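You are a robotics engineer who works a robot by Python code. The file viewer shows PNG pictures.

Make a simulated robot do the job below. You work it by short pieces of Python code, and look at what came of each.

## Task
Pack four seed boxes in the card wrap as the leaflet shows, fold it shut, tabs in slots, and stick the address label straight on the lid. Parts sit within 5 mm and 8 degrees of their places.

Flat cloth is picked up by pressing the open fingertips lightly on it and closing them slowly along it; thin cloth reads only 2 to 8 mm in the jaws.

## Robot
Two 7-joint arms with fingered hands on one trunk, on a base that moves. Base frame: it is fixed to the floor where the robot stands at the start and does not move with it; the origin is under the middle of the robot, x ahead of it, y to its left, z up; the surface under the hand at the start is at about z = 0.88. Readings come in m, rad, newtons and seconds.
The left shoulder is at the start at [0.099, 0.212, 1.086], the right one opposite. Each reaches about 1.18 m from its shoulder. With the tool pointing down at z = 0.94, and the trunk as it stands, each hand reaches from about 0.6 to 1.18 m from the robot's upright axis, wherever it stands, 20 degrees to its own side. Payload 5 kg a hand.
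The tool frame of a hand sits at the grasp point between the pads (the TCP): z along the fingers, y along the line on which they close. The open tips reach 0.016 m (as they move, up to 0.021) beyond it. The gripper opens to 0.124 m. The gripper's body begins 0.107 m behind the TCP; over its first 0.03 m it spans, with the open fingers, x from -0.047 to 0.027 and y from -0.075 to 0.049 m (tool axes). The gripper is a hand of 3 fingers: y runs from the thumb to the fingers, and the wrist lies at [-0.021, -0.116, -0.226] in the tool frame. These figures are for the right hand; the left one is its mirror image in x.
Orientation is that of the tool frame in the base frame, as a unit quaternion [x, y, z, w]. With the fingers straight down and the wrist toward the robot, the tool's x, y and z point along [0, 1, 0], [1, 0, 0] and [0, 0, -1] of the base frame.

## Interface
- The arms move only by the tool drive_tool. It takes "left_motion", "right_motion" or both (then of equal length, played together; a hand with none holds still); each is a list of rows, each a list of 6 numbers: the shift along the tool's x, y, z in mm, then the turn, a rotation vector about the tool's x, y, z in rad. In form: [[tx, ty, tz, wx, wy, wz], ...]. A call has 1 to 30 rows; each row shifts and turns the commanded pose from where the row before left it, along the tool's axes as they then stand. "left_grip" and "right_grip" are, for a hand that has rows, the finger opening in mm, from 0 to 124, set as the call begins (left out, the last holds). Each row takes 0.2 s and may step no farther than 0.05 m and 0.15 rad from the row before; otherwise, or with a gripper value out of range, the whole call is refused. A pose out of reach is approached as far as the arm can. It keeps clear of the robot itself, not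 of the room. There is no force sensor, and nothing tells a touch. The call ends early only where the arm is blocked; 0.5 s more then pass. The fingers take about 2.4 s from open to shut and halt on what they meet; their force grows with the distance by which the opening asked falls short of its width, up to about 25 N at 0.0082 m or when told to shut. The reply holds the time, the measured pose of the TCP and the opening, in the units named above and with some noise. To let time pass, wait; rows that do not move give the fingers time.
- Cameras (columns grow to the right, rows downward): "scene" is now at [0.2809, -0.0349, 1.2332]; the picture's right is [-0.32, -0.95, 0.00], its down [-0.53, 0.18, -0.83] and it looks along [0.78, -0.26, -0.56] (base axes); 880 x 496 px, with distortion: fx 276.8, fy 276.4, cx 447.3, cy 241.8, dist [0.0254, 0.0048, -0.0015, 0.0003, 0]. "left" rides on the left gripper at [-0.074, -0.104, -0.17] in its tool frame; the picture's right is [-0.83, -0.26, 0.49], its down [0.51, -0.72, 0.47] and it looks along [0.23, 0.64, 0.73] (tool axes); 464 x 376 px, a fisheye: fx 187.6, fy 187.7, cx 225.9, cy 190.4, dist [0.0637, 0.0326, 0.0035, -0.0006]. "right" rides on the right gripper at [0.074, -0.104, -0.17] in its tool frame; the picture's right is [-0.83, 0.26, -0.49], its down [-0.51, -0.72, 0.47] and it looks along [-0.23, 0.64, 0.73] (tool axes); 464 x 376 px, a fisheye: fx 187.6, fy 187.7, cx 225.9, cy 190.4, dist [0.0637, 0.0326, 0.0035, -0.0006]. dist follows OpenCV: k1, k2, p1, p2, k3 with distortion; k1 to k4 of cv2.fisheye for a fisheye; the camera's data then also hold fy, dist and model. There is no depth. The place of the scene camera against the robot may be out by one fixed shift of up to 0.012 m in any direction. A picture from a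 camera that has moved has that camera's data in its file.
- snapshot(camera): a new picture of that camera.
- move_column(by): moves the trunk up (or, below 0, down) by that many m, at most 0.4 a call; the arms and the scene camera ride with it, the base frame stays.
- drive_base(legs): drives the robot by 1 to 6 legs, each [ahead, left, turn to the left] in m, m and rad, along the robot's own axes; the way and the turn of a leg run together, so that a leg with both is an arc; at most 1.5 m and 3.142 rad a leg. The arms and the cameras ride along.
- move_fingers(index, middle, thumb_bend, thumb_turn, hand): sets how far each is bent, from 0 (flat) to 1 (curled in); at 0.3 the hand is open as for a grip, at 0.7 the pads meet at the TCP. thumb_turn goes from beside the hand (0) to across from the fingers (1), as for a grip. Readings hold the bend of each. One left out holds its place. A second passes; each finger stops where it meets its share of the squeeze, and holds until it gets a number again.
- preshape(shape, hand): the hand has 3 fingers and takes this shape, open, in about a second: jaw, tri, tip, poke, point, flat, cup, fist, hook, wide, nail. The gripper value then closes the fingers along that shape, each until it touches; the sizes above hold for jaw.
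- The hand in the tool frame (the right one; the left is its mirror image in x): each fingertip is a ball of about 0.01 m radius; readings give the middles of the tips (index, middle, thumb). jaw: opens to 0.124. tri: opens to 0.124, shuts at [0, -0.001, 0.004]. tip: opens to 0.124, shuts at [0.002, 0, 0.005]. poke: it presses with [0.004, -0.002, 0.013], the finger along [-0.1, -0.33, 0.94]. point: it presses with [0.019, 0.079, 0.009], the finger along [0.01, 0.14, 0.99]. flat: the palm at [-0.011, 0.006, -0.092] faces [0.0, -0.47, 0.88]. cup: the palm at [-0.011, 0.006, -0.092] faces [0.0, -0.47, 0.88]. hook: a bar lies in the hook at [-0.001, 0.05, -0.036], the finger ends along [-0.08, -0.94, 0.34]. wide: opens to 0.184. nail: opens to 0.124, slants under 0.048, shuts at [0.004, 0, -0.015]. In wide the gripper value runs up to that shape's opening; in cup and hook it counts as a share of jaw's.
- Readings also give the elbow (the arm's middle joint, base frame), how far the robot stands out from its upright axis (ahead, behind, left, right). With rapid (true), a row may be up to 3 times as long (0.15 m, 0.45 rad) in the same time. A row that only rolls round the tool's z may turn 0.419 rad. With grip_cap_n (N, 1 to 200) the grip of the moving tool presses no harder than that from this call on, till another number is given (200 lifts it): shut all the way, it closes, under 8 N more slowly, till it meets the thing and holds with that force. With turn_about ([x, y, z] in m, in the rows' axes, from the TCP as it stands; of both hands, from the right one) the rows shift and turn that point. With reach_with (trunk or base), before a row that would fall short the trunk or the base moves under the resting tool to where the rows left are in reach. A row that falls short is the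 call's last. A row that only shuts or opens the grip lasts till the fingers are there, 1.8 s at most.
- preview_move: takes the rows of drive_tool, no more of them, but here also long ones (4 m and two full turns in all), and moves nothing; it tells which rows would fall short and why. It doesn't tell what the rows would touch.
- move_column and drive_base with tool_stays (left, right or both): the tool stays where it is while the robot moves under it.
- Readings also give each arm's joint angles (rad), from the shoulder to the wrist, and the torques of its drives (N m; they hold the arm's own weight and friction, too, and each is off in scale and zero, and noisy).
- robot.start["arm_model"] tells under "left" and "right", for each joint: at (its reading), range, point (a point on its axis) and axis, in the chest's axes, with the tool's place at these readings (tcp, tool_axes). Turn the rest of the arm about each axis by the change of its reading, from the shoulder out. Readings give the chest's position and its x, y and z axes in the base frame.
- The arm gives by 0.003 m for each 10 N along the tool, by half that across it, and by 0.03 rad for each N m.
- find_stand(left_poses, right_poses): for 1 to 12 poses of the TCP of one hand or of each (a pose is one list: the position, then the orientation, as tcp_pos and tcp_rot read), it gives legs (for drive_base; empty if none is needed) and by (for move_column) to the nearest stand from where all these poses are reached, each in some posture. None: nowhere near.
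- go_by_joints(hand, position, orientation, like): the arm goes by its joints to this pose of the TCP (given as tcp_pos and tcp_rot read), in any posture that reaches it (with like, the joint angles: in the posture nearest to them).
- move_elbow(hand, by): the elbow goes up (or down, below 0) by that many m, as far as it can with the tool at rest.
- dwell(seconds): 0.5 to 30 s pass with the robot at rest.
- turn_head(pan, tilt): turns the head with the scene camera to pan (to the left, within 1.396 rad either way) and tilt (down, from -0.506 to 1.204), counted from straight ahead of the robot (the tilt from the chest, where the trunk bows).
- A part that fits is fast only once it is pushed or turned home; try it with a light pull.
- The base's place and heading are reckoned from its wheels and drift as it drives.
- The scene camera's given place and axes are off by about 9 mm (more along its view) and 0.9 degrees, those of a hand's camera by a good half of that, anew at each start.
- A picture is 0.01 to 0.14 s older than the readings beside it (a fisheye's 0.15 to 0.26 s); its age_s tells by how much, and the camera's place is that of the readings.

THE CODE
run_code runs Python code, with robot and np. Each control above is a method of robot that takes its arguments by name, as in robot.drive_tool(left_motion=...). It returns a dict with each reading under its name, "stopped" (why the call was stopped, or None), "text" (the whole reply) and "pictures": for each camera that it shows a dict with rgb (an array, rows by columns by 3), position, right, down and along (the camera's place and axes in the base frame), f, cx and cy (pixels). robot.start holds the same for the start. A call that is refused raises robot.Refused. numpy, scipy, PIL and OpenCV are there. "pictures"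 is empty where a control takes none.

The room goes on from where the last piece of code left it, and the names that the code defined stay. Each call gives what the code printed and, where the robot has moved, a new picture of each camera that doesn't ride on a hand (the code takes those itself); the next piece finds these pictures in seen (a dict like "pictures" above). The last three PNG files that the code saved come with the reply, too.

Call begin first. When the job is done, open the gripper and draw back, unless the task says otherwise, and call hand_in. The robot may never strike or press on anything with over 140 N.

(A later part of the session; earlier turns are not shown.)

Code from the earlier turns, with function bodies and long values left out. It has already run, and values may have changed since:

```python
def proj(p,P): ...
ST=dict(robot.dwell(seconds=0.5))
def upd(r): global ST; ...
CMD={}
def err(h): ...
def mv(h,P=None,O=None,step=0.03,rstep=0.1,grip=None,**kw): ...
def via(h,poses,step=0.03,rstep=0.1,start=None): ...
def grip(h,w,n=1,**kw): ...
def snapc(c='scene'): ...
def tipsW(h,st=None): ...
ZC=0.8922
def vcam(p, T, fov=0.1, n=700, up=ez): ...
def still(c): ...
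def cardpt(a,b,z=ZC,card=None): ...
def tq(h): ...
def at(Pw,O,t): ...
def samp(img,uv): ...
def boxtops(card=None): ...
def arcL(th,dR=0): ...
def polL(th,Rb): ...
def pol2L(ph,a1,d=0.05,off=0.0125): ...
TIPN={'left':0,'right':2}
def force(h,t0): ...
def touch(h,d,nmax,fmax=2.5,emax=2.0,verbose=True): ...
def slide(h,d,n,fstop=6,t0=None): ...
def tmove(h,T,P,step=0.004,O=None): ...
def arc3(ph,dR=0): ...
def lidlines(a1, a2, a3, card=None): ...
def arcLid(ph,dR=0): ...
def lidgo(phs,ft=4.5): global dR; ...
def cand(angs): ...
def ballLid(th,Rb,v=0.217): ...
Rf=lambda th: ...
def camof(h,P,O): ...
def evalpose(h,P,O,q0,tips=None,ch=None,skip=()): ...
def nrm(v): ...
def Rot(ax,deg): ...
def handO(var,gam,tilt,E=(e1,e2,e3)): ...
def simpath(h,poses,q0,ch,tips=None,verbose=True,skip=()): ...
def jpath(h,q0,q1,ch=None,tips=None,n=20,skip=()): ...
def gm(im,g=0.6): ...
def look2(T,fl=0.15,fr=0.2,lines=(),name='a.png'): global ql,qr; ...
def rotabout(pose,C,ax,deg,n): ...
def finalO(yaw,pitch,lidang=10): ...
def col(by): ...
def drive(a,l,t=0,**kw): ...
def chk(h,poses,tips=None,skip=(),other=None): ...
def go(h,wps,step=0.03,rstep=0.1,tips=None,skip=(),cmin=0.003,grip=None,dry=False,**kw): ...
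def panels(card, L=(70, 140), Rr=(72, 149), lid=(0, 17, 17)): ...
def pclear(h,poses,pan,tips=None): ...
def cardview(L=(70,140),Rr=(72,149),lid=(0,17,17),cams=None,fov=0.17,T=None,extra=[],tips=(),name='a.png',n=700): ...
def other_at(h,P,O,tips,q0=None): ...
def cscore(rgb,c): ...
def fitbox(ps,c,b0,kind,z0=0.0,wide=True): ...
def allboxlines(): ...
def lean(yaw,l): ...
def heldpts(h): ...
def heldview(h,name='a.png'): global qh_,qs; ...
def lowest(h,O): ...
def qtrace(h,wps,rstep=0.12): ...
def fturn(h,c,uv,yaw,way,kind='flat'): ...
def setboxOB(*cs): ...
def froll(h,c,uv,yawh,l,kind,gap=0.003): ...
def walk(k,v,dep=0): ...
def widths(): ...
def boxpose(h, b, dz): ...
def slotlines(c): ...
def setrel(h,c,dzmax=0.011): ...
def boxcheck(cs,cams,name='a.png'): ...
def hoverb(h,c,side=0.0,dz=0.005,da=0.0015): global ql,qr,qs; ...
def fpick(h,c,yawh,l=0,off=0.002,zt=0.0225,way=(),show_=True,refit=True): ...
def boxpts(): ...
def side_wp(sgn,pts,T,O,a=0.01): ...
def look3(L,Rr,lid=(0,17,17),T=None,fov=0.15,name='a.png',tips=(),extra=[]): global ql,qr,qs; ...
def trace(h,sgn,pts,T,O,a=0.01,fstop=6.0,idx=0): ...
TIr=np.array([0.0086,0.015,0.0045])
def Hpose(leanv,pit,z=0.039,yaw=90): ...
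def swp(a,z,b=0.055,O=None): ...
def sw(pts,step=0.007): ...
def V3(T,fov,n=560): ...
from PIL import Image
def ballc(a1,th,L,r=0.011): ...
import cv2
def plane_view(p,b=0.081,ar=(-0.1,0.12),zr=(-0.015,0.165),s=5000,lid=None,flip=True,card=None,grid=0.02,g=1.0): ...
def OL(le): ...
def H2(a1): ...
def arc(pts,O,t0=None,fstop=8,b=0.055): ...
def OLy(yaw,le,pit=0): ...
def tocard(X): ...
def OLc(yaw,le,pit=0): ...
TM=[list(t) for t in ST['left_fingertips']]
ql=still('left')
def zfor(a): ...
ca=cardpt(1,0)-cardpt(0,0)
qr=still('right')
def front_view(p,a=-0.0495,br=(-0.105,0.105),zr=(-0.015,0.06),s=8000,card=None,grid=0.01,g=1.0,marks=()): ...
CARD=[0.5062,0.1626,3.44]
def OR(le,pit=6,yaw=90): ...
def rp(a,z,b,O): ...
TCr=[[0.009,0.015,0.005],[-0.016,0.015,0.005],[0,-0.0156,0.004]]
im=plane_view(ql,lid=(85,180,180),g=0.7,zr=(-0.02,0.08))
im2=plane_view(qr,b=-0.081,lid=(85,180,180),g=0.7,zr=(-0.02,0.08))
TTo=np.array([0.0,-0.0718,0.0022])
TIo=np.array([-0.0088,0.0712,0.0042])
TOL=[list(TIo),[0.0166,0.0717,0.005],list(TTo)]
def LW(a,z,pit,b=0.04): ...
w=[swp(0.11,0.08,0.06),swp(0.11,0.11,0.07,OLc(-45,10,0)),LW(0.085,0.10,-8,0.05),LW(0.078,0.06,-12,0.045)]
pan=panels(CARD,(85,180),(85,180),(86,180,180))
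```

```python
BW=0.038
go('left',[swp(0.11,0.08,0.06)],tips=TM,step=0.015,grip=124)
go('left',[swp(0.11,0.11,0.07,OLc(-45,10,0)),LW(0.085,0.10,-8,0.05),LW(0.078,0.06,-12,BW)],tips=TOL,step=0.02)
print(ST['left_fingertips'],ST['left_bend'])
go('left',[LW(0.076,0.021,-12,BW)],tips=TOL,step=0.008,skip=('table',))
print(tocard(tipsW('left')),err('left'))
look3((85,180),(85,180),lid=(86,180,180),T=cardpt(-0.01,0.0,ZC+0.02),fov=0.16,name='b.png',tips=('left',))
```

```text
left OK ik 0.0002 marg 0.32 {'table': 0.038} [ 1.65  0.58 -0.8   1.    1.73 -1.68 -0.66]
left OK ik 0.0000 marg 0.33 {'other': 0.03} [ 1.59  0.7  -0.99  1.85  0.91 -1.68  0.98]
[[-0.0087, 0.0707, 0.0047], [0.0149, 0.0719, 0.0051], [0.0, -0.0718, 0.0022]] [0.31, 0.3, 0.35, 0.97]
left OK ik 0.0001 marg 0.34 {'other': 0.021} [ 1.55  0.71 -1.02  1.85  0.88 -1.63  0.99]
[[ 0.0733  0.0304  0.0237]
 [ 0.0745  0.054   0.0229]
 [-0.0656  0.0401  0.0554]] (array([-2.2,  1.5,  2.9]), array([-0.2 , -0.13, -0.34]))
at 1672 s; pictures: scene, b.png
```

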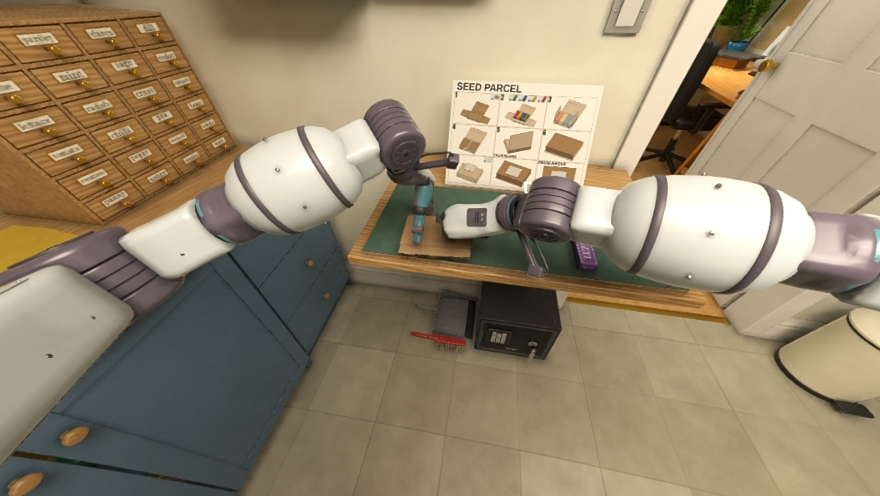

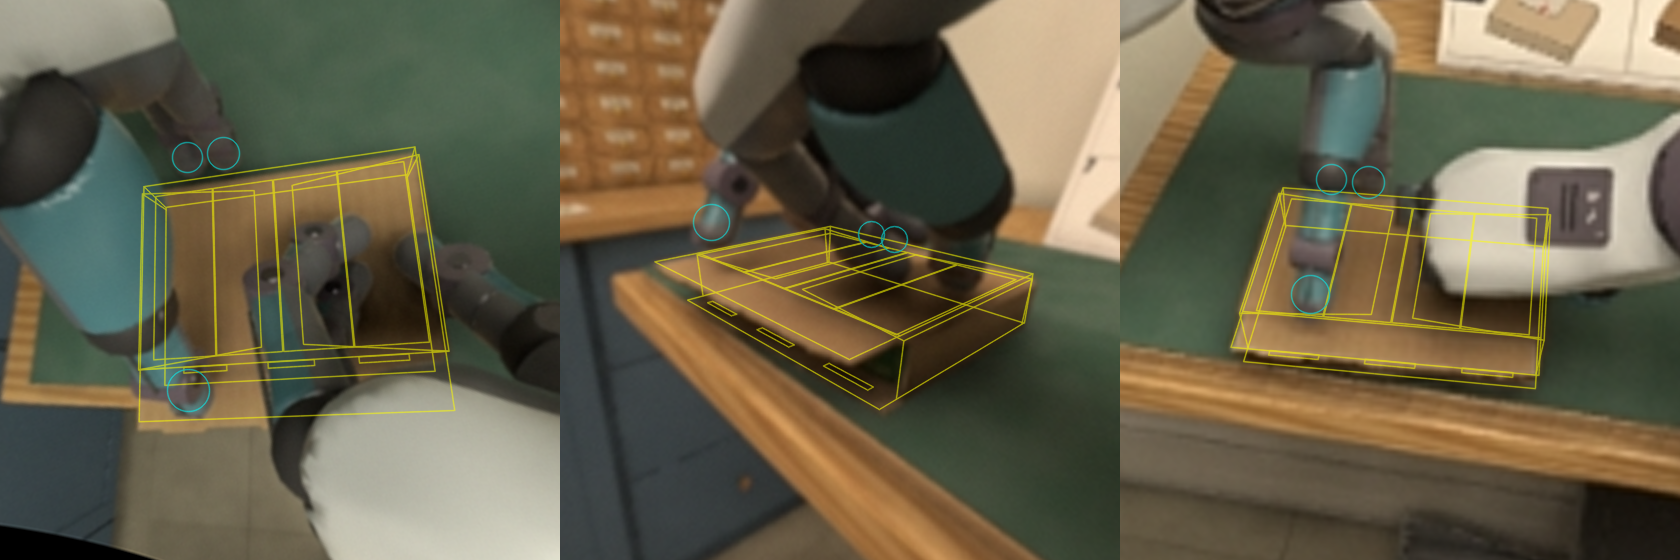

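```python
TIPN['left']=0
mv('left',*LW(0.074,0.0185,-12,BW))
t0L=tq('left')
for a in np.arange(0.0725,0.056,-0.0012):
    mv('left',*LW(a,0.0185,-12,BW)); f=force('left',t0L)
    print(round(a,4),tocard(tipsW('left'))[:2,[0,2]].ravel(),'F',f.round(1),ST['left_bend'][:2],err('left')[0])
    if f@ca>2.8: break
aF=a
```

```text
0.0725 [0.0691 0.0197 0.0703 0.0189] F [-0.3  0.2  0.3] [0.31, 0.3] [-2.9  0.5  1.4]
0.0713 [0.0701 0.0185 0.0714 0.0177] F [ 1.1 -0.1 -0.6] [0.31, 0.3] [-0.7  2.   0.2]
0.0701 [0.0689 0.0201 0.0701 0.0193] F [-0.4  0.2  0.9] [0.31, 0.3] [-0.7  2.1  1.8]
0.0689 [0.066  0.0189 0.0672 0.0181] F [-0.3  0.1  0.7] [0.31, 0.3] [-2.5  2.8  0.5]
0.0677 [0.066  0.0199 0.0672 0.0191] F [-0.   0.3  0.5] [0.31, 0.3] [-1.2  1.2  1.6]
0.0665 [0.0654 0.0206 0.0667 0.0198] F [ 0.4 -0.2 -0.1] [0.31, 0.3] [-0.6  2.1  2.3]
0.0653 [0.064  0.0196 0.0652 0.0188] F [-0.3  0.4  0.9] [0.31, 0.3] [-0.8  1.2  1.3]
0.0641 [0.0617 0.0192 0.063  0.0184] F [ 0.2 -0.1  0.3] [0.3, 0.3] [-1.8  0.6  0.9]
0.0629 [0.0619 0.0196 0.0619 0.0183] F [0.8 0.3 0.7] [0.3, 0.3] [-1.7  1.8  0.8]
0.0617 [0.0626 0.0206 0.0624 0.0187] F [2.  0.2 1.1] [0.3, 0.3] [-0.   1.2  1.1]
0.0605 [0.0598 0.0216 0.0603 0.0201] F [ 4.4  1.6 -0.4] [0.33, 0.3] [0.4 2.  1.9]
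at 1682 s; pictures: scene
```

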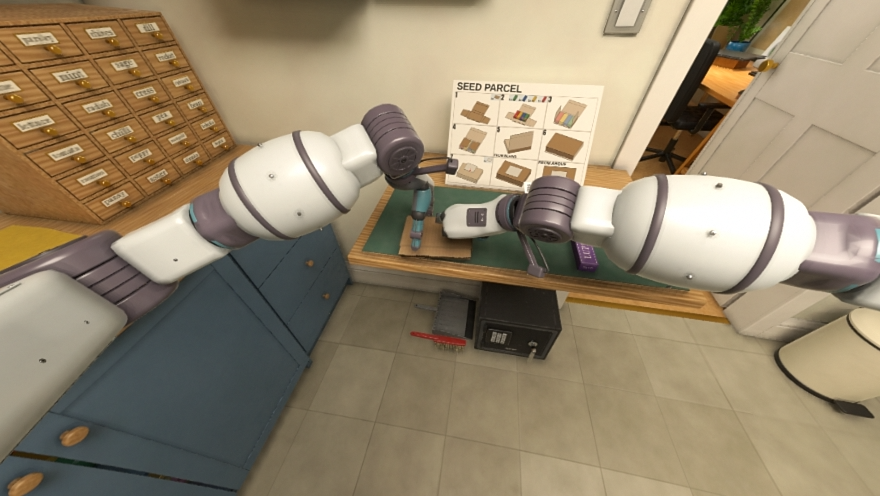

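```python
mv('left',*LW(0.0622,0.0185,-12,BW))
mv('right',*rp(-0.015,0.0415,-0.04,OR(45)),step=0.002)
print(tocard(tipsW('right'))[0])
TIPN['left']=2; t0L=tq('left')
for pit in (-9,-7,-5.5,-4,-2.5,-1,0.5):
    mv('left',*LW(0.0622,0.0185,pit,BW)); f=force('left',t0L)
    print(pit,tocard(tipsW('left'))[:,[0,2]].ravel(),'F',f.round(1),ST['left_bend'],err('right')[0])
    if np.linalg.norm(f)>9: print('force stop'); break
look3((85,180),(85,180),lid=(88,179,232),T=cardpt(-0.04,0.0,ZC+0.015),fov=0.13,name='b.png',tips=('left',))
```

```text
[-0.0149 -0.0391  0.0404]
-9 [ 0.0527  0.0186  0.0591  0.0193 -0.0811  0.044 ] F [-0.2  0.2  0.3] [0.32, 0.3, 0.34, 0.97] [-0.7 -0.9  1.4]
-7 [ 0.0535  0.0187  0.0598  0.0195 -0.0812  0.0394] F [-0.1 -0.   1.4] [0.32, 0.3, 0.34, 0.97] [-0.6 -1.   1. ]
-5.5 [ 0.0544  0.0197  0.0607  0.0207 -0.0824  0.037 ] F [0.1 0.3 4.2] [0.32, 0.3, 0.34, 0.98] [-0.6 -1.1  1.1]
-4 [ 0.0546  0.0204  0.0589  0.021  -0.0814  0.0356] F [-2.4  0.2  6.7] [0.32, 0.3, 0.38, 0.97] [-2.1  0.3  2.6]
-2.5 [ 0.0605  0.0239  0.0589  0.0229 -0.0832  0.0354] F [-2.7  0.1 10.1] [0.3, 0.3, 0.38, 0.97] [-2.   0.2  2.4]
force stop
at 1690 s; pictures: scene, b.png
```

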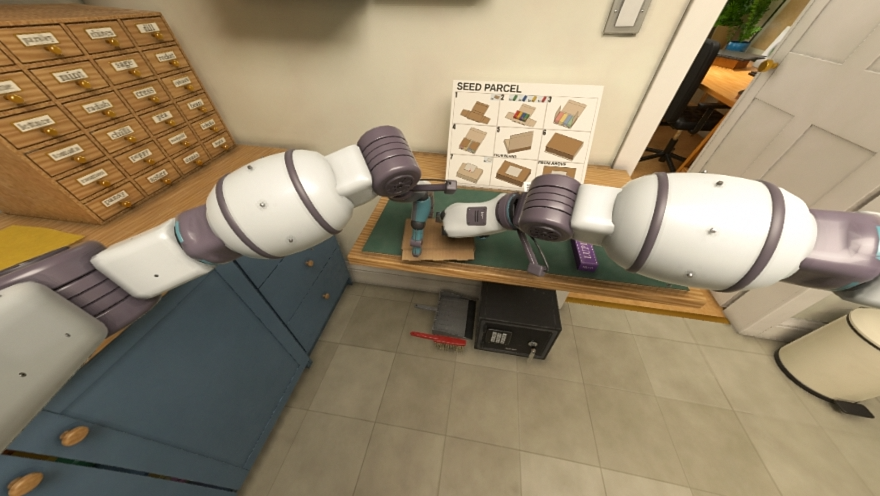

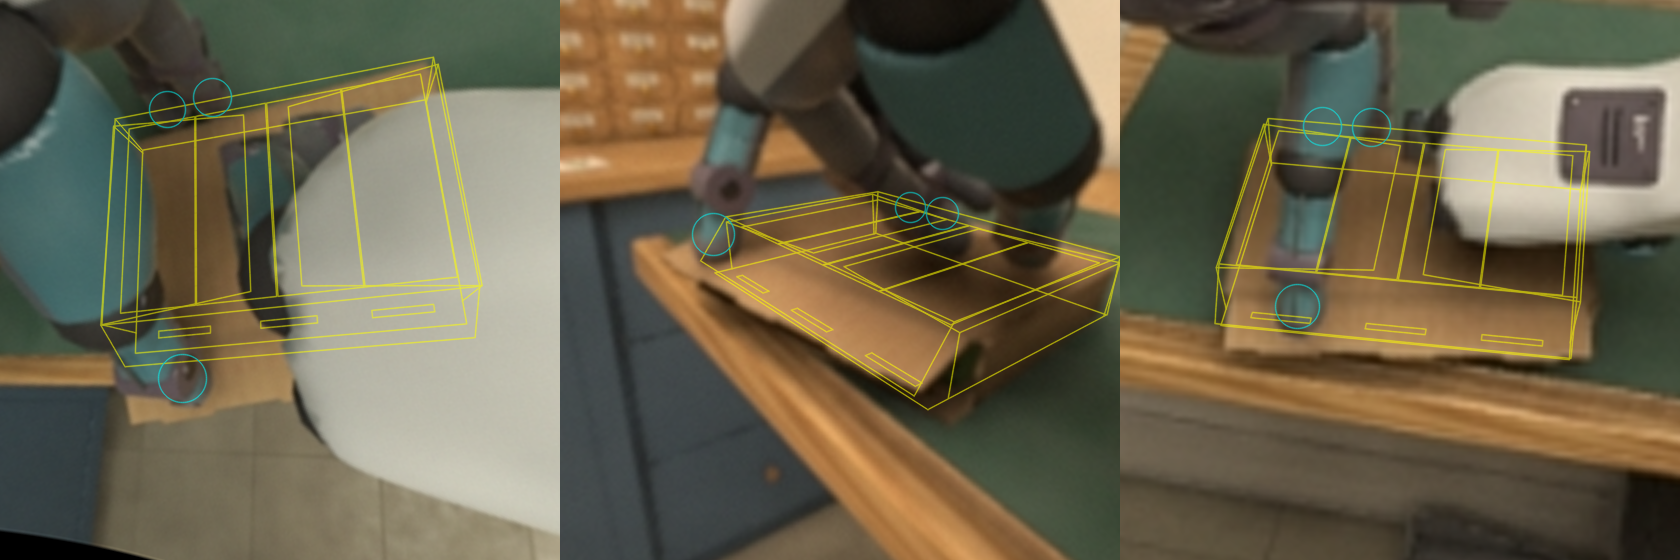

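```python
mv('left',*LW(0.064,0.019,-6,BW)); mv('left',*LW(0.070,0.020,-11,BW)); mv('left',*LW(0.074,0.021,-12,BW))
print(tocard(tipsW('left')),ST['left_bend'],tocard(tipsW('right')))
ql=still('left'); qr=snapc('right'); qs=snapc()
def top_view(p,z=0.03,ar=(-0.12,0.09),br=(-0.11,0.11),s=4000,card=None,grid=0.01,g=0.7,lines=None):
    A=np.arange(ar[1],ar[0],-1/s); B=np.arange(br[1],br[0],-1/s)
    BB,AA=np.meshgrid(B,A); c=card or CARD; t=np.radians(c[2])
    X=np.stack([c[0]+AA*np.cos(t)-BB*np.sin(t),c[1]+AA*np.sin(t)+BB*np.cos(t),ZC+z+0*AA],-1).reshape(-1,3)
    uv=proj(p,X).astype(np.float32).reshape(len(A),len(B),2)
    im=cv2.remap(p['rgb'],uv[...,0],uv[...,1],cv2.INTER_CUBIC)
    im=np.ascontiguousarray((255*(im/255.)**g).astype(np.uint8))
    px=lambda a,b:(int(round((br[1]-b)*s)),int(round((ar[1]-a)*s)))
    for i in range(int(np.ceil(br[0]/grid)),int(br[1]/grid)+1):
        for j in range(int(np.ceil(ar[0]/grid)),int(ar[1]/grid)+1): cv2.circle(im,px(j*grid,i*grid),1,(255,255,255),-1)
        if i%2==0: cv2.putText(im,'%d'%round(i*grid*1000),(px(0,i*grid)[0]-10,im.shape[0]-4),0,0.4,(255,255,0),1)
    for j in range(int(np.ceil(ar[0]/grid)),int(ar[1]/grid)+1):
        if j%2==0: cv2.putText(im,'%d'%round(j*grid*1000),(2,px(j*grid,0)[1]+4),0,0.4,(255,255,0),1)
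    for L_ in (lines if lines is not None else [[(0.055,0.081),(0.055,-0.081),(-0.057,-0.081),(-0.057,0.081),(0.055,0.081)]]):
        cv2.polylines(im,[np.array([px(*q) for q in L_])],False,(255,0,0),1)
    return im
Image.fromarray(np.hstack([top_view(ql),top_view(qs)])).save('a.png')
Image.fromarray(np.hstack([top_view(qr),top_view(qr,0.0,lines=[[(0.054,0.081),(0.054,-0.081),(-0.0655,-0.081),(-0.0655,0.081),(0.054,0.081)]])])).save('b.png')
```

```text
[[ 0.073   0.0309  0.0216]
 [ 0.0738  0.0541  0.0204]
 [-0.0664  0.0405  0.0545]] [0.3, 0.3, 0.33, 0.97] [[-0.0165 -0.0406  0.0432]
 [ 0.0019 -0.0405  0.0594]
 [-0.0078 -0.0713  0.0479]]
at 1695 s; pictures: scene, a.png, b.png
```

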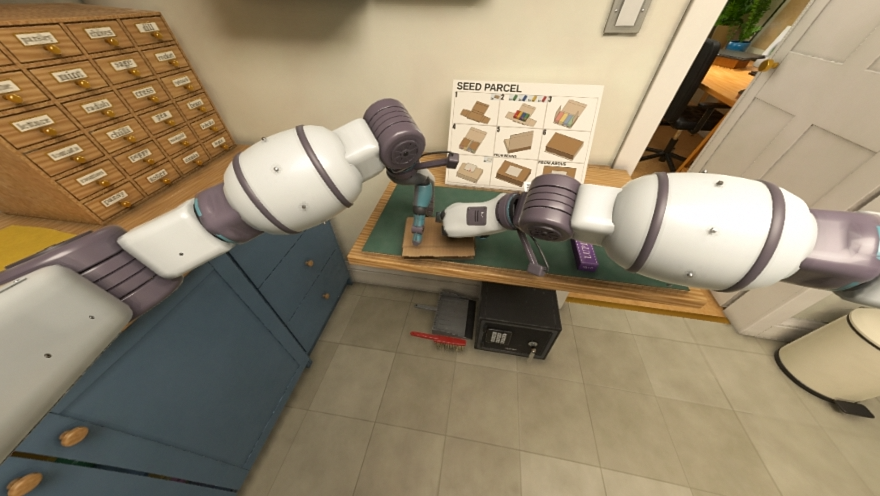

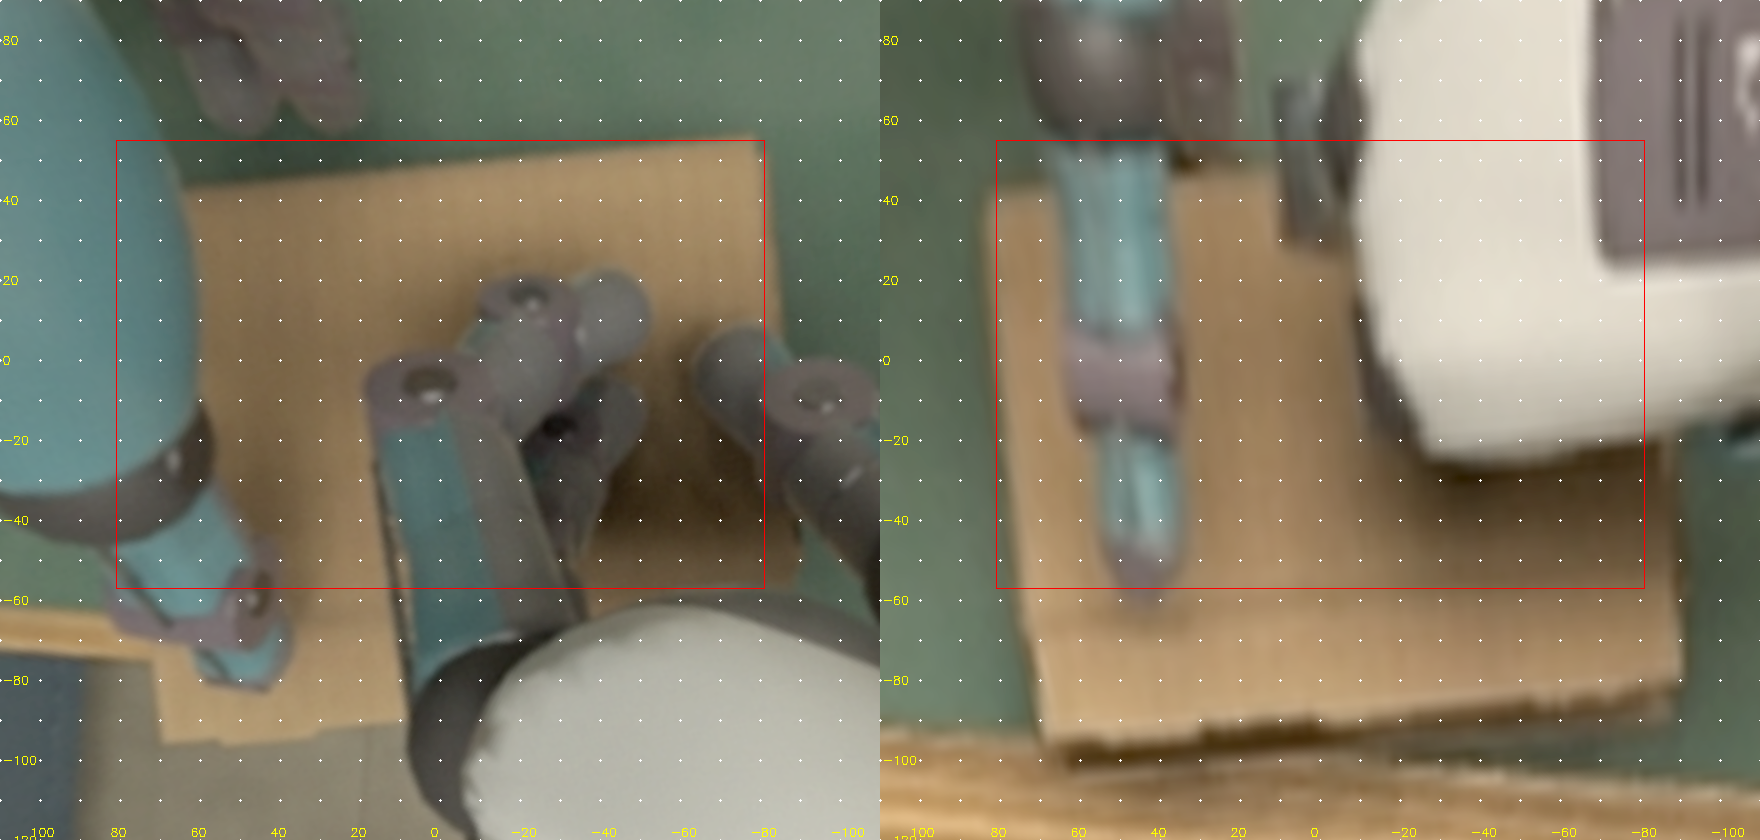

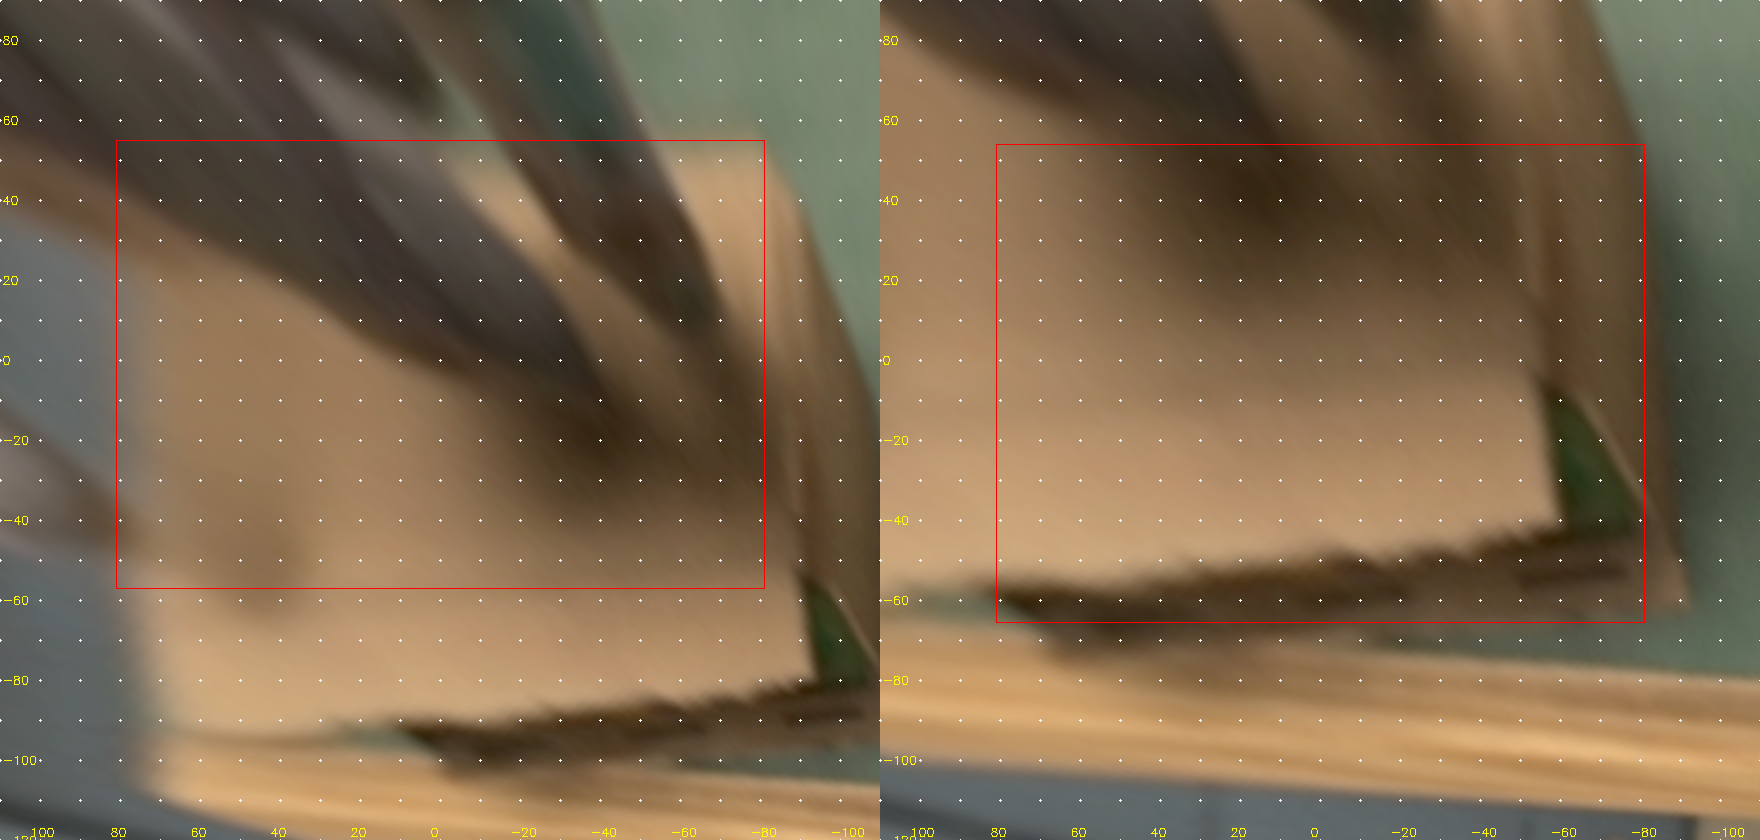

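```python
P0,O_0=CMD['right']; mv('right',P0+[0,0,-0.005],step=0.002); print(err('right'))
Cold=list(CARD); c=cardpt(-0.007,-0.004); CARD=[round(c[0],4),round(c[1],4),8.7]; print(CARD)
ca=cardpt(1,0)-cardpt(0,0); cb=cardpt(0,1)-cardpt(0,0)
P0,O_0=CMD['left']; go('left',[(P0+[0,0,0.035],O_0)],tips=TOL,step=0.015,skip=('table',))
upd(robot.preshape(shape='wide',hand='left')); print(ST['left_fingertips'],ST['left_bend'])
grip('left',140,4); print(ST['left_fingertips'],ST['left_bend'],widths() if callable(widths) else '')
print(tocard(tipsW('left')),tocard(tipsW('right')))
```

```text
(array([-1.5,  0.6,  5.4]), array([ 0.22, -0.06, -0.3 ]))
[np.float64(0.4995), np.float64(0.1582), 8.7]
left OK ik 0.0001 marg 0.33 {'other': 0.024} [ 1.59  0.7  -1.    1.86  0.91 -1.68  0.99]
[[-0.0088, 0.1005, -0.0183], [0.0157, 0.1011, -0.0165], [-0.0003, -0.1026, -0.0181]] [0.15, 0.17, 0.0, 1.0]
widths 0.1399 0.0084
[[-0.0078, 0.0791, -0.0011], [0.015, 0.0795, 0.0013], [0.0003, -0.0805, -0.0026]] [0.28, 0.27, 0.12, 0.98] None
[[ 0.0902  0.0252  0.0611]
 [ 0.0923  0.0479  0.0587]
 [-0.064   0.0483  0.096 ]] [[-0.0125 -0.0348  0.041 ]
 [ 0.0048 -0.0363  0.0582]
 [-0.0076 -0.066   0.0465]]
at 1700 s; pictures: scene
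```

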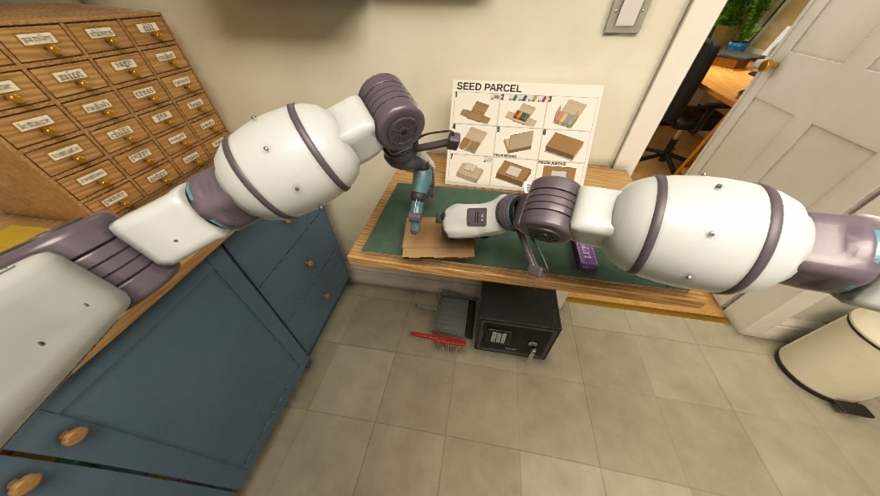

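```python
TW=[list(t) for t in ST['left_fingertips']]; TTw=np.array(TW[2])
def LT(a,z,pit,b=0.048,T=None): return at(cardpt(a,b,ZC+z),OLc(0,0,pit),TTw if T is None else T)
print(go('left',[LT(-0.081,0.06,2),LT(-0.081,0.045,2),LT(-0.078,0.012,3)],tips=TW,skip=('table',),dry=True))
go('left',[LT(-0.081,0.06,2),LT(-0.081,0.046,2)],tips=TW,step=0.01,skip=('table',))
print(tocard(tipsW('left')),err('left'))
look3((85,180),(85,180),lid=(88,180,187),T=cardpt(-0.05,0.02,ZC+0.02),fov=0.11,name='b.png',tips=('left',))
Image.fromarray(np.hstack([top_view(ql),top_view(qs)])).save('a.png')
```

```text
left OK ik 0.0000 marg 0.36 {'other': 0.021} [ 1.46  0.78 -1.08  2.04  0.56 -1.55  1.21]
True
left OK ik 0.0001 marg 0.36 {'other': 0.028} [ 1.5   0.78 -1.06  2.06  0.62 -1.6   1.19]
[[ 0.0753  0.042   0.0519]
 [ 0.0758  0.0648  0.0495]
 [-0.0843  0.0502  0.0479]] (array([-3.6,  1.6,  1.9]), array([-0.23,  0.01, -0.05]))
at 1702 s; pictures: scene, b.png, a.png
```

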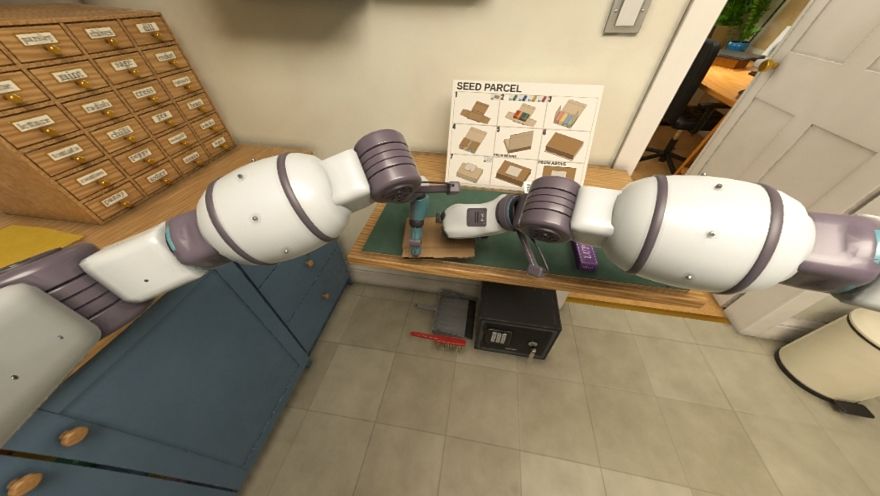

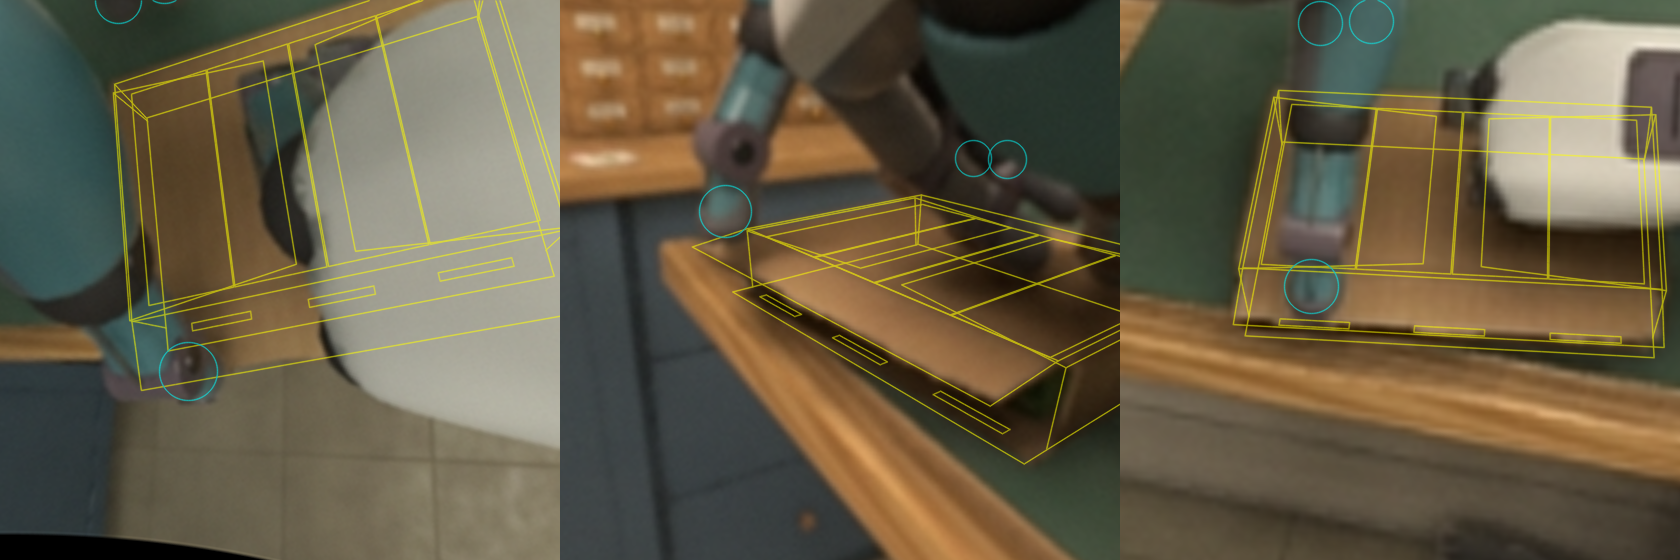

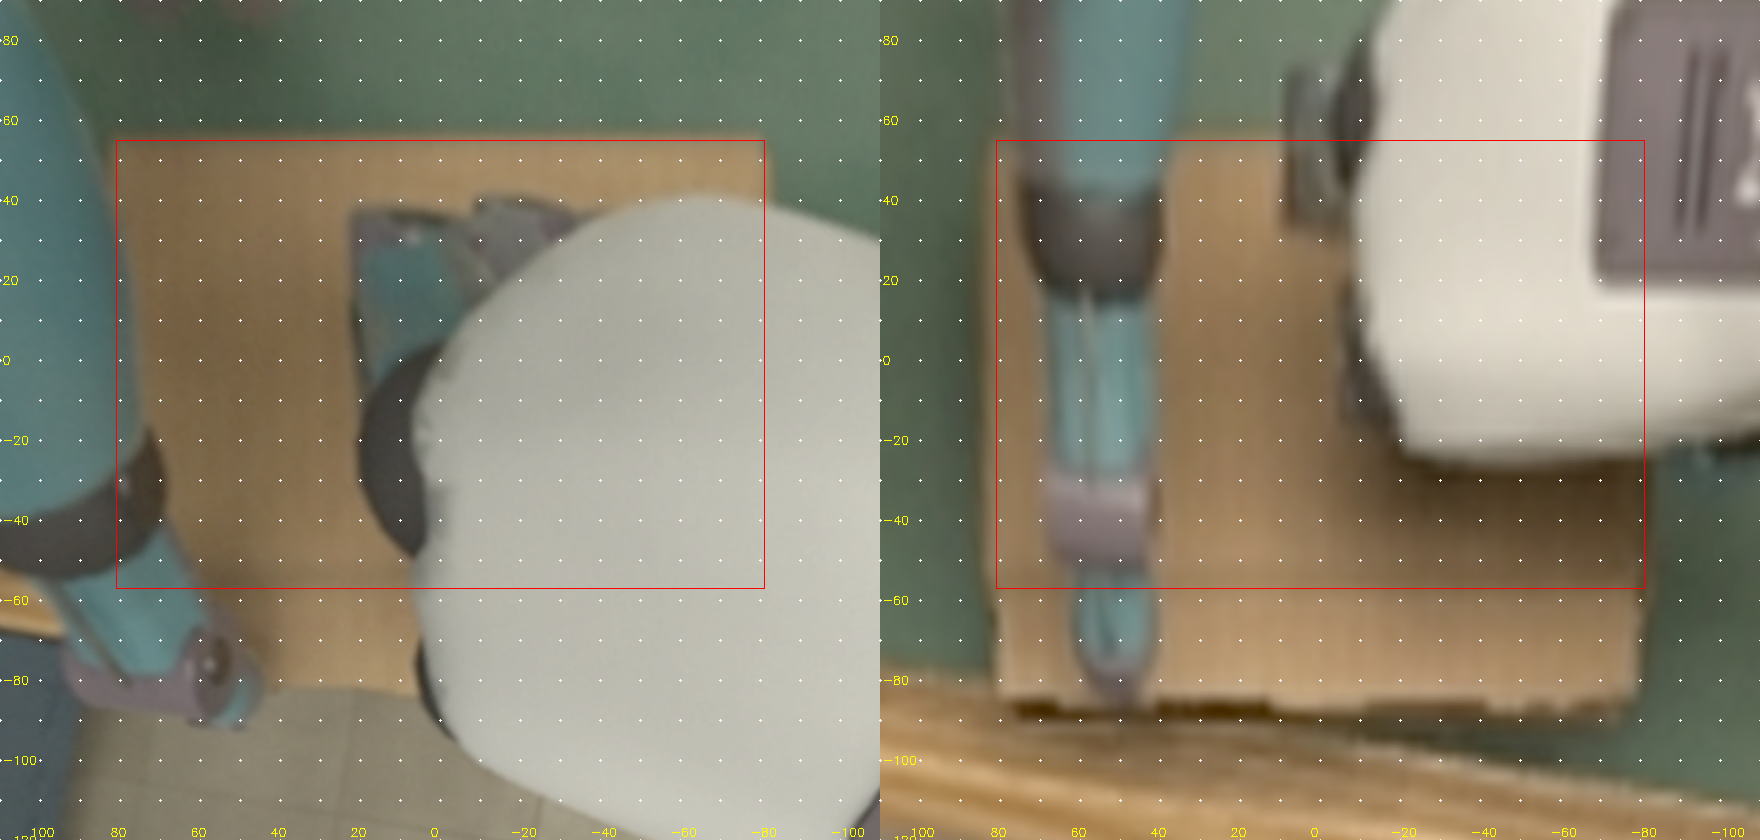

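```python
def wallball(phi,L=0.0225,r=0.011,h=(-0.056,0.0285)):
    p=np.radians(phi); return h[0]-L*np.cos(p)-r*np.sin(p), h[1]-L*np.sin(p)+r*np.cos(p)
offL=np.array([0.0022,-0.0015])
mv('left',*LT(-0.0785+offL[0],0.044,2,0.051)); print(tocard(tipsW('left'))[2])
TIPN['left']=2; t0L=tq('left')
for phi in (0,7,14,21,28,35,42):
    a,z=wallball(phi); mv('left',*LT(a+offL[0],z+offL[1],2,0.051),step=0.003); f=force('left',t0L)
    print(phi,np.round((a,z),4),tocard(tipsW('left'))[2],'F',f.round(1),ST['left_bend'],err('right')[0])
    if np.linalg.norm(f)>10: print('force stop'); break
look3((85,180),(85,180),lid=(88,180,210),T=cardpt(-0.05,0.02,ZC+0.02),fov=0.11,name='b.png',tips=('left',))
```

```text
[-0.0784  0.053   0.0452]
0 [-0.0785  0.0395] [-0.0776  0.0521  0.0393] F [-0.2  0.4  0.3] [0.28, 0.27, 0.14, 0.98] [-0.9  0.3  5.4]
7 [-0.0797  0.0367] [-0.0796  0.0525  0.0374] F [ 1.  -0.   1.2] [0.28, 0.27, 0.14, 0.98] [-1.3  0.3  5.5]
14 [-0.0805  0.0337] [-0.0791  0.0524  0.0347] F [1.  0.4 2.6] [0.28, 0.27, 0.14, 0.97] [-1.3  0.3  5.5]
21 [-0.0809  0.0307] [-0.0805  0.0529  0.0309] F [1.  0.1 4.2] [0.28, 0.27, 0.13, 0.97] [-1.8  0.3  5.3]
28 [-0.081   0.0276] [-0.0822  0.054   0.0302] F [ 0.3 -0.2  3.8] [0.28, 0.27, 0.07, 0.98] [-1.3  0.5  5.3]
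35 [-0.0807  0.0246] [-0.0813  0.0521  0.0261] F [1.  0.  5.4] [0.28, 0.27, 0.12, 0.98] [-1.3  0.4  5.3]
42 [-0.0801  0.0216] [-0.081   0.0519  0.026 ] F [0.4 0.3 5.7] [0.28, 0.27, 0.12, 0.98] [-1.5  0.5  5.8]
at 1708 s; pictures: scene, b.png
```

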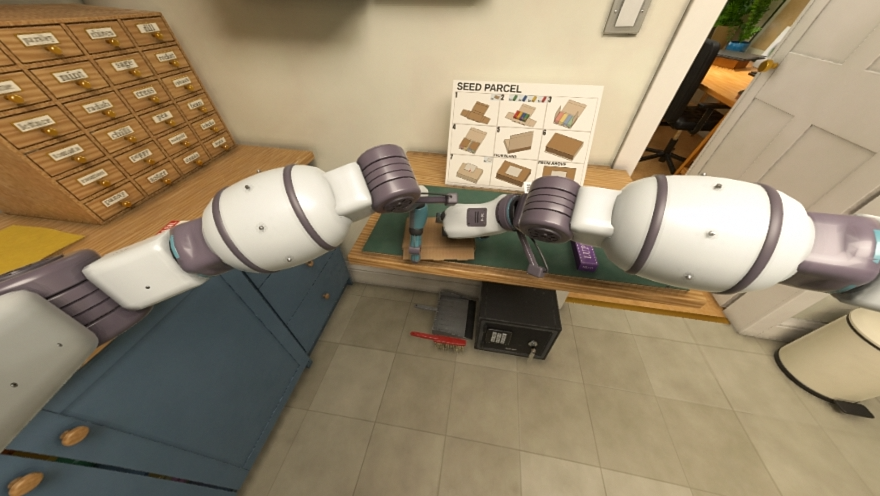

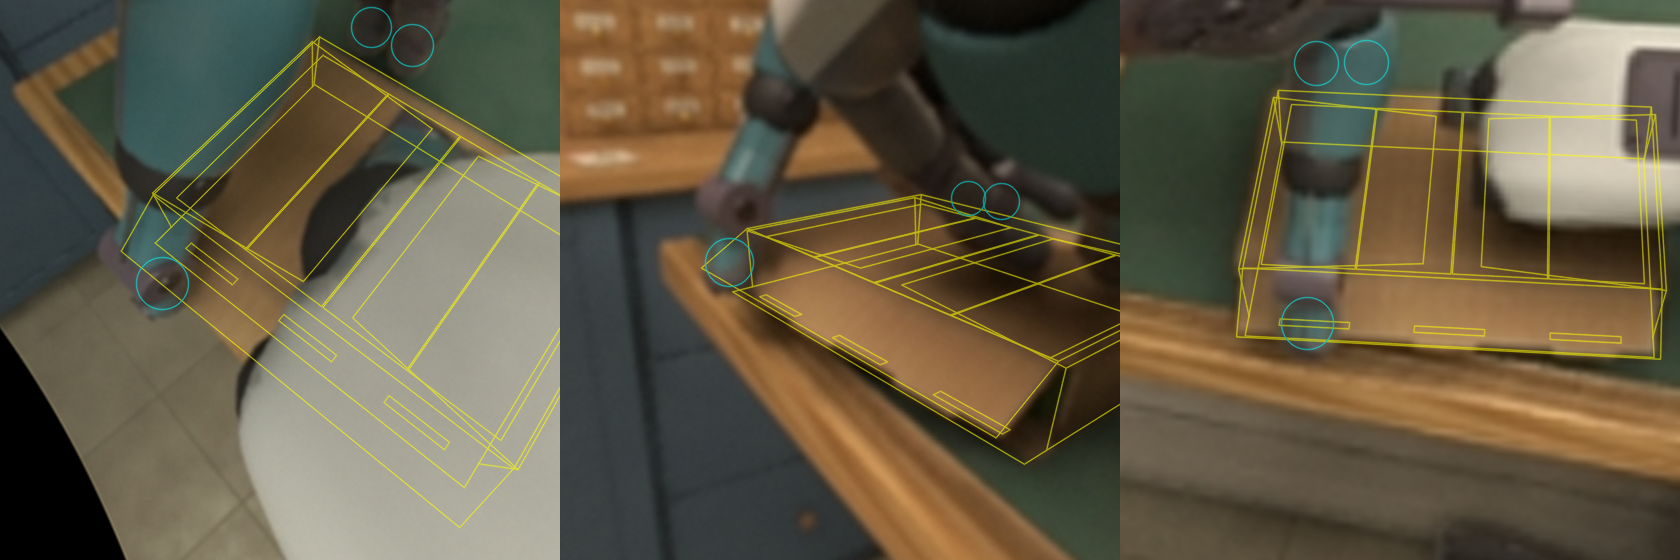

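```python
for phi in (48,54,60,66,72):
    a,z=wallball(phi); mv('left',*LT(a+offL[0],z+offL[1],2,0.051),step=0.003); f=force('left',t0L)
    print(phi,np.round((a,z),4),tocard(tipsW('left'))[:,[0,2]].ravel(),'F',f.round(1),ST['left_bend'],err('right')[0])
    if np.linalg.norm(f)>10: print('force stop'); break
look3((85,180),(85,180),lid=(88,180,240),T=cardpt(-0.05,0.0,ZC+0.015),fov=0.11,name='b.png',tips=('left',))
Image.fromarray(vcam(qr,cardpt(-0.06,-0.02,ZC+0.015),0.075,1100)['rgb']).save('a.png')
```

```text
48 [-0.0792  0.0191] [ 0.0808  0.0248  0.0813  0.0223 -0.0784  0.0219] F [-1.8  0.6  4.4] [0.28, 0.27, 0.11, 0.98] [-1.3  0.4  5.1]
54 [-0.0781  0.0168] [ 0.081   0.0237  0.0816  0.0212 -0.0795  0.0208] F [-0.4  0.9  5.4] [0.28, 0.27, 0.12, 0.98] [-1.4  0.4  5.1]
60 [-0.0768  0.0145] [ 0.0825  0.0207  0.0832  0.0182 -0.078   0.0178] F [-1.6  1.1  5.4] [0.28, 0.27, 0.12, 0.97] [-1.5  0.6  5.6]
66 [-0.0752  0.0124] [ 0.0835  0.0164  0.0841  0.0139 -0.077   0.0135] F [-2.   1.   4.8] [0.28, 0.27, 0.12, 0.97] [-1.4  0.6  5.6]
72 [-0.0734  0.0105] [ 0.0855  0.0157  0.0861  0.0132 -0.0746  0.0118] F [-1.8  0.6  4.2] [0.28, 0.27, 0.12, 0.97] [-1.4  0.4  5. ]
at 1711 s; pictures: scene, b.png, a.png
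```

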